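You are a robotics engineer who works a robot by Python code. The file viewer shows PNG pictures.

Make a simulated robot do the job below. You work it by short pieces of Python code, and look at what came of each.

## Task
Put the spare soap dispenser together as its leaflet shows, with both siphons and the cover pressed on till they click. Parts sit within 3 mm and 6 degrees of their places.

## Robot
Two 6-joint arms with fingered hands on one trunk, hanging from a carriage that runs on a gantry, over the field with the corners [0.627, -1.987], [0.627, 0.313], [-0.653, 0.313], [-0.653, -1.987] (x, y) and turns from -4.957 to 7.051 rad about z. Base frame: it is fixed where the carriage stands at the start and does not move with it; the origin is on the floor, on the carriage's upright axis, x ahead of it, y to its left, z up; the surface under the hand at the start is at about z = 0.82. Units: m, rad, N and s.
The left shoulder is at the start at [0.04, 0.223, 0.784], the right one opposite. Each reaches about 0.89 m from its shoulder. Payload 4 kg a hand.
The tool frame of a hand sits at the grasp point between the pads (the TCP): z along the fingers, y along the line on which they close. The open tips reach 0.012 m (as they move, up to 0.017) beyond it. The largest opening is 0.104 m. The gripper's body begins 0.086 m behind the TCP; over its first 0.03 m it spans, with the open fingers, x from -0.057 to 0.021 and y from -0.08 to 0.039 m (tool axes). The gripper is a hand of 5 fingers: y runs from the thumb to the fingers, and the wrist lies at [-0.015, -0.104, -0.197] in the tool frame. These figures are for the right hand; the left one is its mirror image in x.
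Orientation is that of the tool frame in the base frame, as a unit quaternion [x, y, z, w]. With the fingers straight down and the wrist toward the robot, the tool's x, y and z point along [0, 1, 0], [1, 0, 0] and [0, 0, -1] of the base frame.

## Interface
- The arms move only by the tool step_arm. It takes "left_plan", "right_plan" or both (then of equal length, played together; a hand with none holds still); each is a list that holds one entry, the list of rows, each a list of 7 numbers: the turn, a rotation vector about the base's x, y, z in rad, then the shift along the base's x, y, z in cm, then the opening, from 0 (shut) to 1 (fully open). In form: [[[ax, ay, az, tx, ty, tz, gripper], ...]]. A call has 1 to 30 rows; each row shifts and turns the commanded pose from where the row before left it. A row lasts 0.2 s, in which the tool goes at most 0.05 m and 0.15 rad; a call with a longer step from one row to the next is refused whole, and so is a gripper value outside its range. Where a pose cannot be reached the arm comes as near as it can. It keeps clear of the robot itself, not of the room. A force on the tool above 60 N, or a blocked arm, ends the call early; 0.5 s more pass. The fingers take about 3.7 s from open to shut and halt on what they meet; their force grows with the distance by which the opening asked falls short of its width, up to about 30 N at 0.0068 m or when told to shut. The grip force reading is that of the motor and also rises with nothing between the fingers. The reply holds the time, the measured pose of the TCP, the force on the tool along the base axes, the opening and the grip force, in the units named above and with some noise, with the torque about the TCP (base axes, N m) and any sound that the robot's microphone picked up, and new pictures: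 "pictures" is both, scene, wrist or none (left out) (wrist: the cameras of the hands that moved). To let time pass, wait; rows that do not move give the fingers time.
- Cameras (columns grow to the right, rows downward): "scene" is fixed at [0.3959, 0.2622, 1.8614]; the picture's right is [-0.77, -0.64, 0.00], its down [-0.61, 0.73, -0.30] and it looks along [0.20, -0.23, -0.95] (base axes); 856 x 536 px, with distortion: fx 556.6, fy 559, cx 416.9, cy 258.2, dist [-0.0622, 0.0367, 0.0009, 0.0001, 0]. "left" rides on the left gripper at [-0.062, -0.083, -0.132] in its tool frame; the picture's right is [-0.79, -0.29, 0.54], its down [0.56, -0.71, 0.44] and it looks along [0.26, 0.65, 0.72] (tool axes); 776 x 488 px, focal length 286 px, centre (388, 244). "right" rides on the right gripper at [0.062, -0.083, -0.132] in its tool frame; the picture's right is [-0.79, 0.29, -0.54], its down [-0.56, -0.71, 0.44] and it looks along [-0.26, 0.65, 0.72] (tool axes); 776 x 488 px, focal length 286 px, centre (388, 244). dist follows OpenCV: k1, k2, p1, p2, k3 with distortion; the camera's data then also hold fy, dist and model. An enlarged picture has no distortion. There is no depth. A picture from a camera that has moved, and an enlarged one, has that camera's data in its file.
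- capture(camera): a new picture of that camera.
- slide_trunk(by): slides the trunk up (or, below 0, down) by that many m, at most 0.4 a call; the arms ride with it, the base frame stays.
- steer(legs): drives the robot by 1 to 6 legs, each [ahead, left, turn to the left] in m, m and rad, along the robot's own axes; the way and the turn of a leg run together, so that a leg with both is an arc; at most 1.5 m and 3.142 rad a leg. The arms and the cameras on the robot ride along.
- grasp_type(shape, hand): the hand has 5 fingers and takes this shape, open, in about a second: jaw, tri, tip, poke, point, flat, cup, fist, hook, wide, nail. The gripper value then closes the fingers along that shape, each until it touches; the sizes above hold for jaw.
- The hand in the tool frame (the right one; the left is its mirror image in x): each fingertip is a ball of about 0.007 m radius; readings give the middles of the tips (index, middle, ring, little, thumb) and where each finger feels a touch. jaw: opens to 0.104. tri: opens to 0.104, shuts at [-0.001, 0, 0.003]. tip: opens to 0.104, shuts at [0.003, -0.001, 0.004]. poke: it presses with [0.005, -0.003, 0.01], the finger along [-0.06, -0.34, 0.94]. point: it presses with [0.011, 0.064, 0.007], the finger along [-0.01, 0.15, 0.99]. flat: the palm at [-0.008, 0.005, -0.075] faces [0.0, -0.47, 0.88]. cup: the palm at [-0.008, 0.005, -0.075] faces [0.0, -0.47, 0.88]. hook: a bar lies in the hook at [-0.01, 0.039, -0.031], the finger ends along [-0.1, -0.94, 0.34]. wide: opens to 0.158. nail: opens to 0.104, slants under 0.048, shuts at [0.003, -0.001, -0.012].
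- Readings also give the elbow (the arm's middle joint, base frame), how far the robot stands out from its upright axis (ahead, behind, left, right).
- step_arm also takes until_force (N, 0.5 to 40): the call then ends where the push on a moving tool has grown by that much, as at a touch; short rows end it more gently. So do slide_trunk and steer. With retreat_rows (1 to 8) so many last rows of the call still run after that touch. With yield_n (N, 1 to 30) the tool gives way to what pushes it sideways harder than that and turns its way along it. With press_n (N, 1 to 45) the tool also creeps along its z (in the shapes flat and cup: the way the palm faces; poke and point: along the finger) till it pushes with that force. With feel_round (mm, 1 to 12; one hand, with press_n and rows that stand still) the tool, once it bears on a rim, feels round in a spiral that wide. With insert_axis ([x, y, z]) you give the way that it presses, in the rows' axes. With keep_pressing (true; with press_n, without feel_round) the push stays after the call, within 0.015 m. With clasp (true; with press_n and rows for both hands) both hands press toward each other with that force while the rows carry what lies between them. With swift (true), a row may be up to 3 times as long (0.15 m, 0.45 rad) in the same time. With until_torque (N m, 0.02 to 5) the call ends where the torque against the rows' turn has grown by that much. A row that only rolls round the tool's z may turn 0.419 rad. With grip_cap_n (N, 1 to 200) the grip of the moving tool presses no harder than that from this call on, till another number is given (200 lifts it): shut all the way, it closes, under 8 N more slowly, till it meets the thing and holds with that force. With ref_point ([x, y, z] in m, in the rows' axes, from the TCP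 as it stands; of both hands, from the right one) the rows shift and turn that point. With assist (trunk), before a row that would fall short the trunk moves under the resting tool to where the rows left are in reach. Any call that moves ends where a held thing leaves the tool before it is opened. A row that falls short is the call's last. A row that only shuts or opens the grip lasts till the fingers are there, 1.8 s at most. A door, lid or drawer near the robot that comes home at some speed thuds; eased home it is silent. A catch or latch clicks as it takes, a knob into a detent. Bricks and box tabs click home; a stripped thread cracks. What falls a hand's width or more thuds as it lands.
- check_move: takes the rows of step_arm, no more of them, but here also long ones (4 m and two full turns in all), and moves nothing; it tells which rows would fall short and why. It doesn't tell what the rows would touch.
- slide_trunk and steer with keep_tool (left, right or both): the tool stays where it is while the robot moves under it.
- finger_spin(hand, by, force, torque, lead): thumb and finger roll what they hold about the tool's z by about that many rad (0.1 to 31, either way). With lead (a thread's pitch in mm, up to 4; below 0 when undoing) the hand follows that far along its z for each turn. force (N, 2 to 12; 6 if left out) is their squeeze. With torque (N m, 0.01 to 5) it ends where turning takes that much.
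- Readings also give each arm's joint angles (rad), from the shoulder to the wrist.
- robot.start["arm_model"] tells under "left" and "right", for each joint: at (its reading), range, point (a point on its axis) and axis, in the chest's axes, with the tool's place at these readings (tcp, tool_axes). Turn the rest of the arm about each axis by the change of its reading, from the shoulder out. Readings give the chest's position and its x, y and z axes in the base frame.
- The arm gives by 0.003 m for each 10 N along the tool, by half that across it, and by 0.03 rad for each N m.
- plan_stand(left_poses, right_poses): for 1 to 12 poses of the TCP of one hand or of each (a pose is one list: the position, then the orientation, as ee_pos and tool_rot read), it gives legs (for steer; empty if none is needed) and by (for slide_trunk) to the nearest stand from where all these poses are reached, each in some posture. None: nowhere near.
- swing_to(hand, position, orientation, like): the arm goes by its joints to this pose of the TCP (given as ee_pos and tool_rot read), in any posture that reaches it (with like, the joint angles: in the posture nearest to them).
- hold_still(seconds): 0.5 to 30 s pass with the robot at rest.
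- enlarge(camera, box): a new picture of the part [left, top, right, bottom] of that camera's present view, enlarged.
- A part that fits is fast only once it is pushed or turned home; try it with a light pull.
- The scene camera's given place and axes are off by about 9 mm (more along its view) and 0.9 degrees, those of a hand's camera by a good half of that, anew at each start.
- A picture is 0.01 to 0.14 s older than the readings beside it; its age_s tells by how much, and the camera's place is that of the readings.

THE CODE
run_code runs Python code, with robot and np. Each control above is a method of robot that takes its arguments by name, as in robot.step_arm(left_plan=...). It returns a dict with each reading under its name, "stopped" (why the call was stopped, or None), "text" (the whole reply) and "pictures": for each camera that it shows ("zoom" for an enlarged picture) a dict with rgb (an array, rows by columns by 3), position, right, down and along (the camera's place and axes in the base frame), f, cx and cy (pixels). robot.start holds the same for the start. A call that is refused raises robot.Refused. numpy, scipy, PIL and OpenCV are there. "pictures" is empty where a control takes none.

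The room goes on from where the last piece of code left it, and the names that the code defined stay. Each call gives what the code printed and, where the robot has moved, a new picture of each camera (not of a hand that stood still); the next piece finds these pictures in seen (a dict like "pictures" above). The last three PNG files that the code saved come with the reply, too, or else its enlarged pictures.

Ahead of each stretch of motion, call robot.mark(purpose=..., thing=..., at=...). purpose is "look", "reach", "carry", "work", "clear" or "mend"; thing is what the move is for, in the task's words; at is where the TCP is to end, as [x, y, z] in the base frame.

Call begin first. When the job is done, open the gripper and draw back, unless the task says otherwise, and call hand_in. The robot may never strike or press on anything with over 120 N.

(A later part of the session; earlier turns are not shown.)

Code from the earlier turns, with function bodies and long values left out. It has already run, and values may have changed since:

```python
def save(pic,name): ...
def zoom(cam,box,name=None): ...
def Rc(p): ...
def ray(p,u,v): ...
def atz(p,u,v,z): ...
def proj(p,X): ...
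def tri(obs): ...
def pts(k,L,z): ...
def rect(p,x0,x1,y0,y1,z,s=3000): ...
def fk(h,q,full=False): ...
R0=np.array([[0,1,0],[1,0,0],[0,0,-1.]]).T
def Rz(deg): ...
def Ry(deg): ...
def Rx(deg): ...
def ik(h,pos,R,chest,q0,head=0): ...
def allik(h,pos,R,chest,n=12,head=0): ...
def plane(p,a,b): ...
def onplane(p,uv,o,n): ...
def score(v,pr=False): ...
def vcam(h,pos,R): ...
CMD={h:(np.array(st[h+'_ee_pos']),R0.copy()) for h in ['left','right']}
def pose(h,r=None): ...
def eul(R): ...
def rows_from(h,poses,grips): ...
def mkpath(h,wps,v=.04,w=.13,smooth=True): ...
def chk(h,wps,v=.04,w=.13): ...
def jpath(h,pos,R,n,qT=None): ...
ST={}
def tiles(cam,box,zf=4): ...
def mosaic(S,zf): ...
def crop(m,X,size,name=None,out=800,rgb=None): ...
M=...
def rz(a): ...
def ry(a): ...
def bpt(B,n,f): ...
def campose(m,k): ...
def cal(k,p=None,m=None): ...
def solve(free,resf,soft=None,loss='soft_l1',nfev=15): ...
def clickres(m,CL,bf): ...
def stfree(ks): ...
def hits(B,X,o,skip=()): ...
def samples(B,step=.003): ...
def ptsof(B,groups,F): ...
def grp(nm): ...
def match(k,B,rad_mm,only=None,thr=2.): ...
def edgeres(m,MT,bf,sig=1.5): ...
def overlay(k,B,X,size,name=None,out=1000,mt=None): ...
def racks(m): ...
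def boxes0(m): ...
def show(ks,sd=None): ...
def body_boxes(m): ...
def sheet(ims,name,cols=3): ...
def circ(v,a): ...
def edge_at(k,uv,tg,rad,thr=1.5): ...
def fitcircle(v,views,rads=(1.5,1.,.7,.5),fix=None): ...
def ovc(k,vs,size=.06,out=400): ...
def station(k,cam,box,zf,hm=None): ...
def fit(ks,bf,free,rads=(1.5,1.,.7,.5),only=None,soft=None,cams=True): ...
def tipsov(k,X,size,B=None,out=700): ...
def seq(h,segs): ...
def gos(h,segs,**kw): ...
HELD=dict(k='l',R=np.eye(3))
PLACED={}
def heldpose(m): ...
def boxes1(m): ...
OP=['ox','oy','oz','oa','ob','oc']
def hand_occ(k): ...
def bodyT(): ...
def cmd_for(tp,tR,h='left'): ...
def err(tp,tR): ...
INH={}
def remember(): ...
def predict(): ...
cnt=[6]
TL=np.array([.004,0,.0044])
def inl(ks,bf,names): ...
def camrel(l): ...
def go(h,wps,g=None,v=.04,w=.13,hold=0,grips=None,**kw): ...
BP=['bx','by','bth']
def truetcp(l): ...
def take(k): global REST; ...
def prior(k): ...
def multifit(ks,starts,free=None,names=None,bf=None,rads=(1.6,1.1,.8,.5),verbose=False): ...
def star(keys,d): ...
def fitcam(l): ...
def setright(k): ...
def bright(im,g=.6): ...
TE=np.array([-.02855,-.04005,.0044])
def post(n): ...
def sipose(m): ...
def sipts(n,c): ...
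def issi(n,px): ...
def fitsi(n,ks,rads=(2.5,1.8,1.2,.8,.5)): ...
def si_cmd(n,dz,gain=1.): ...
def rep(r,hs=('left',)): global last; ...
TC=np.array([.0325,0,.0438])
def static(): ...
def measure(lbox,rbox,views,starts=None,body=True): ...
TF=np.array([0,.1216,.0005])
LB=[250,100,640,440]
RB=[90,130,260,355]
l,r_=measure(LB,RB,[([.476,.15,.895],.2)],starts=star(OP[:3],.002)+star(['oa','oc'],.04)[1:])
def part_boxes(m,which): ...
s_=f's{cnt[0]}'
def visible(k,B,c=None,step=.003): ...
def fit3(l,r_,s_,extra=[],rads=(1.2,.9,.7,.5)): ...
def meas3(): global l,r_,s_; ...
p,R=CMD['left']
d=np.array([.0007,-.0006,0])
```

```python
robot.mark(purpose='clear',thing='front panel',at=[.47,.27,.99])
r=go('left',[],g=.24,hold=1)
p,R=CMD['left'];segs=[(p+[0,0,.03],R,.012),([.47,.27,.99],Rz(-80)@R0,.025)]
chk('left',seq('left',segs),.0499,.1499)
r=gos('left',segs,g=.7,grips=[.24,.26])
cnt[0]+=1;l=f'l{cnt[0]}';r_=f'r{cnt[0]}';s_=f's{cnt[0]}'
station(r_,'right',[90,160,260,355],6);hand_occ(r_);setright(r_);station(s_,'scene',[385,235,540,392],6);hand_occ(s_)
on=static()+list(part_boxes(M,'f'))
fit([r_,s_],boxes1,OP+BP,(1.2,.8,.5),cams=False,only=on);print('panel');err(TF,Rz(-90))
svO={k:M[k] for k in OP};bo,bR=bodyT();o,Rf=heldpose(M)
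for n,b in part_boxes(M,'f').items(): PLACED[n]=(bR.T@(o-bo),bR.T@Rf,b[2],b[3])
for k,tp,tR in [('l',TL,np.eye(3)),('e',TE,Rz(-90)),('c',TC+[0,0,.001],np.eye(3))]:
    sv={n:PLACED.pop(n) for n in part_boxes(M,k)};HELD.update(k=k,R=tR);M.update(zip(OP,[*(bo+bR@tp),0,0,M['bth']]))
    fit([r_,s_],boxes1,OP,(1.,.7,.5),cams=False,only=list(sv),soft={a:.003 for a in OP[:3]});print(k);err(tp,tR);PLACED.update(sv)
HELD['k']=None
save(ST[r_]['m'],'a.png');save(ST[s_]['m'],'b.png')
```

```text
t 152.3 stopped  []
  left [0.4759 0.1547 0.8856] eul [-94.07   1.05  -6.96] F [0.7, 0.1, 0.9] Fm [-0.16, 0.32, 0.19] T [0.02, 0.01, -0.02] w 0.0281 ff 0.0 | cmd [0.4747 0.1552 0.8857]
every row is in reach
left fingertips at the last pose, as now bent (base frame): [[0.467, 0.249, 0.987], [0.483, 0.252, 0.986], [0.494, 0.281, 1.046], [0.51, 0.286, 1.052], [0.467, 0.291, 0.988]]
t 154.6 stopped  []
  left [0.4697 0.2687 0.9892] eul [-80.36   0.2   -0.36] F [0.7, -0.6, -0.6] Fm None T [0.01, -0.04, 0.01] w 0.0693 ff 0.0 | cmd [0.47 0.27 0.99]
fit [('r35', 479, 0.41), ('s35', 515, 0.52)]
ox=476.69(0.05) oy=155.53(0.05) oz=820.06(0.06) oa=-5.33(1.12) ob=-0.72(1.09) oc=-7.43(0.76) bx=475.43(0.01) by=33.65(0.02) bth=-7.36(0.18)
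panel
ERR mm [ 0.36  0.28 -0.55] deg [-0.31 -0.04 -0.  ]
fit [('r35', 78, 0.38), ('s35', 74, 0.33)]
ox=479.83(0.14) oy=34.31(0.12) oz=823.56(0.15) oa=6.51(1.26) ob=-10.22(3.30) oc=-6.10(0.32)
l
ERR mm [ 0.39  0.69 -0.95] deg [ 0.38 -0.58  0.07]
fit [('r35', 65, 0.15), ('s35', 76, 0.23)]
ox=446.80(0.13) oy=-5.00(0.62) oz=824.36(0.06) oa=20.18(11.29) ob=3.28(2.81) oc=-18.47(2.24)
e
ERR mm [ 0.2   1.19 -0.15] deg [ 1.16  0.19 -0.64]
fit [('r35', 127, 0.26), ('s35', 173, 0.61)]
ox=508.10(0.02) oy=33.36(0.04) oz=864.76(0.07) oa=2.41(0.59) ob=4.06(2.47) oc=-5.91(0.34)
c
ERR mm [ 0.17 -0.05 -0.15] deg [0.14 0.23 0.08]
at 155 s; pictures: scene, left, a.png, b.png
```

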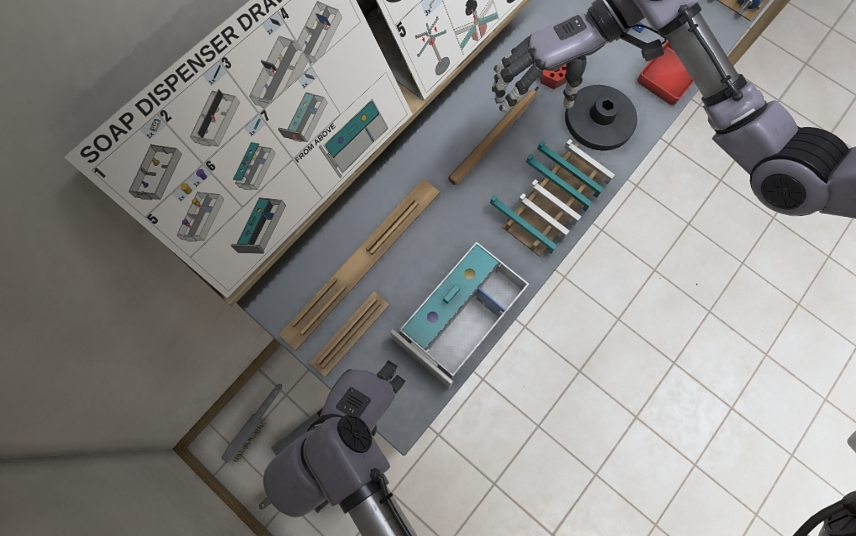

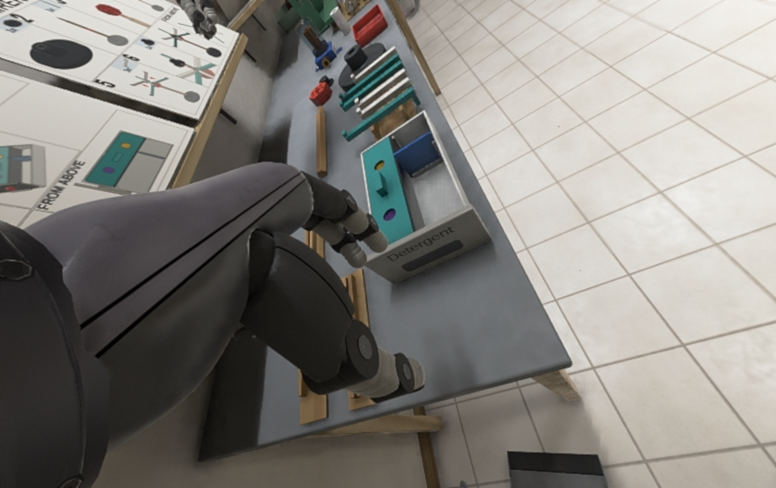

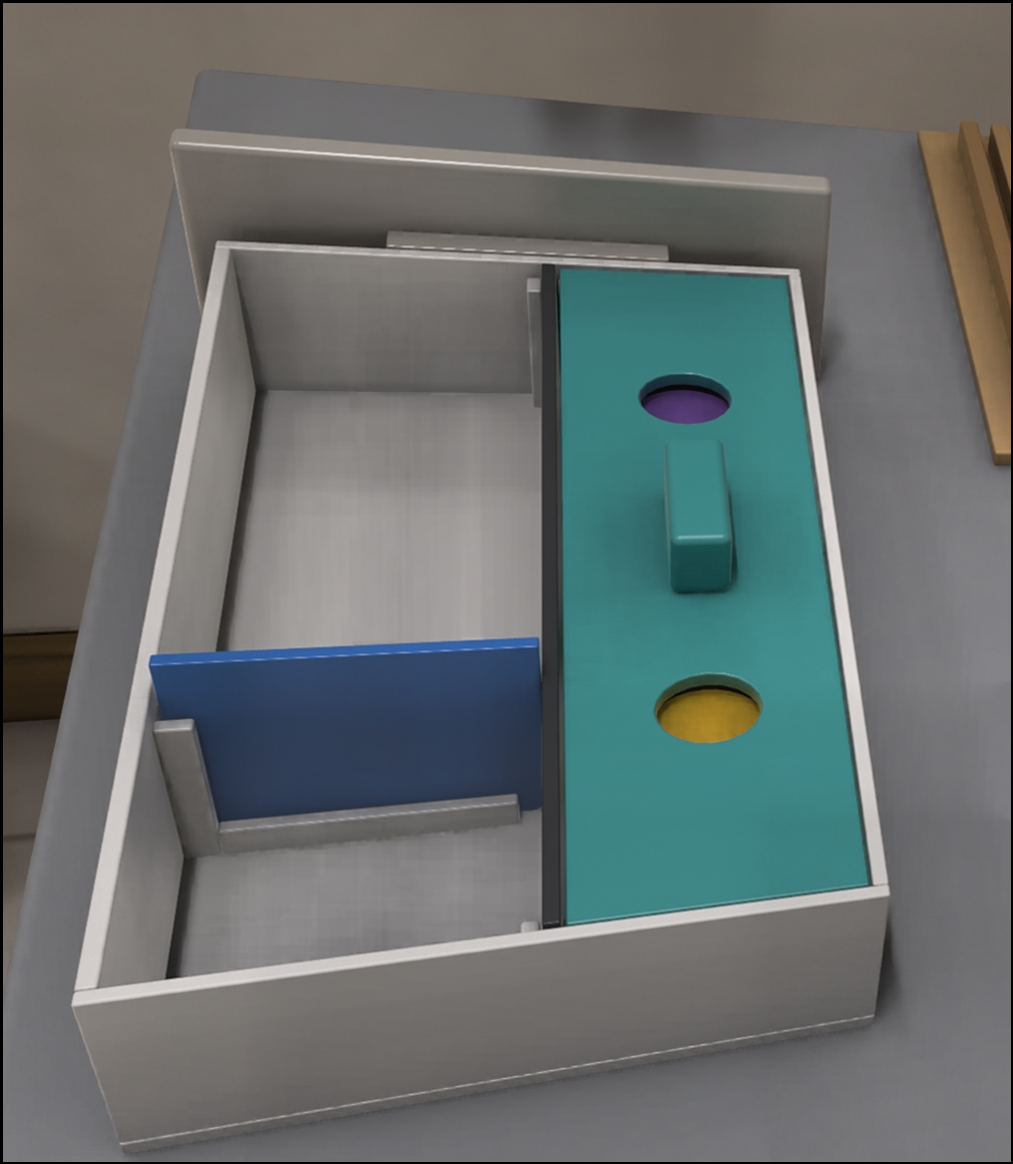

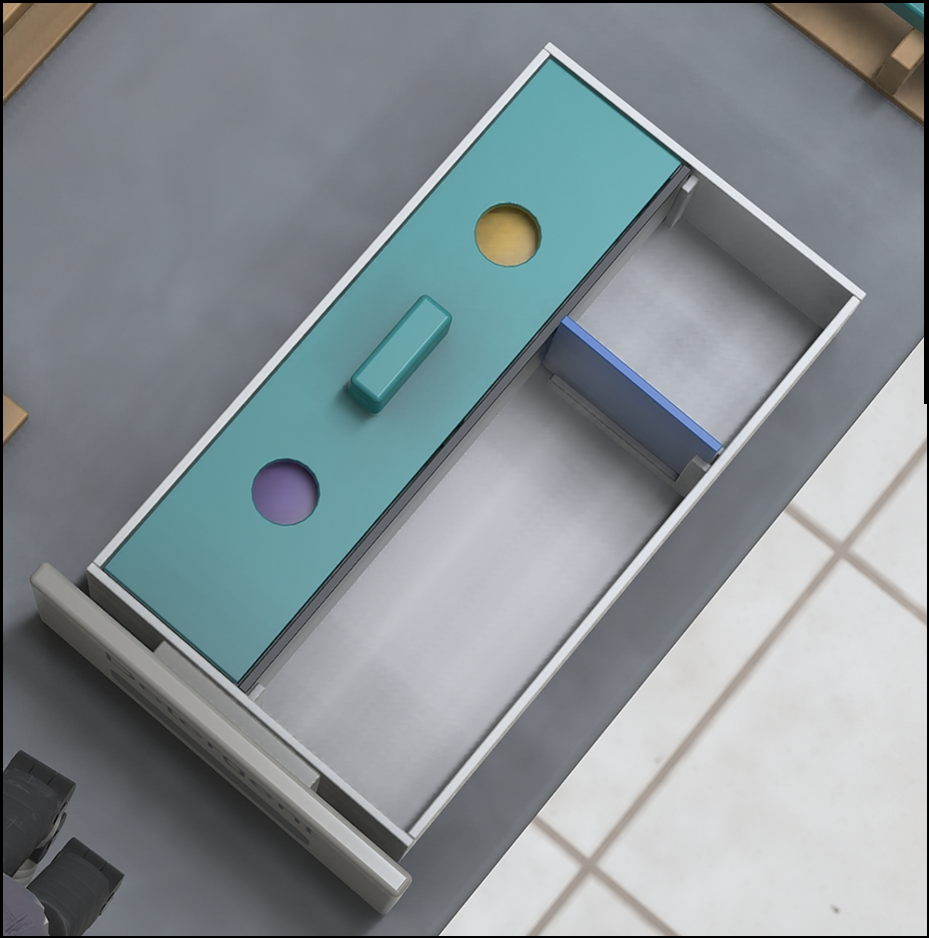

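Request:
hand_in()

```text
Handed in.
```

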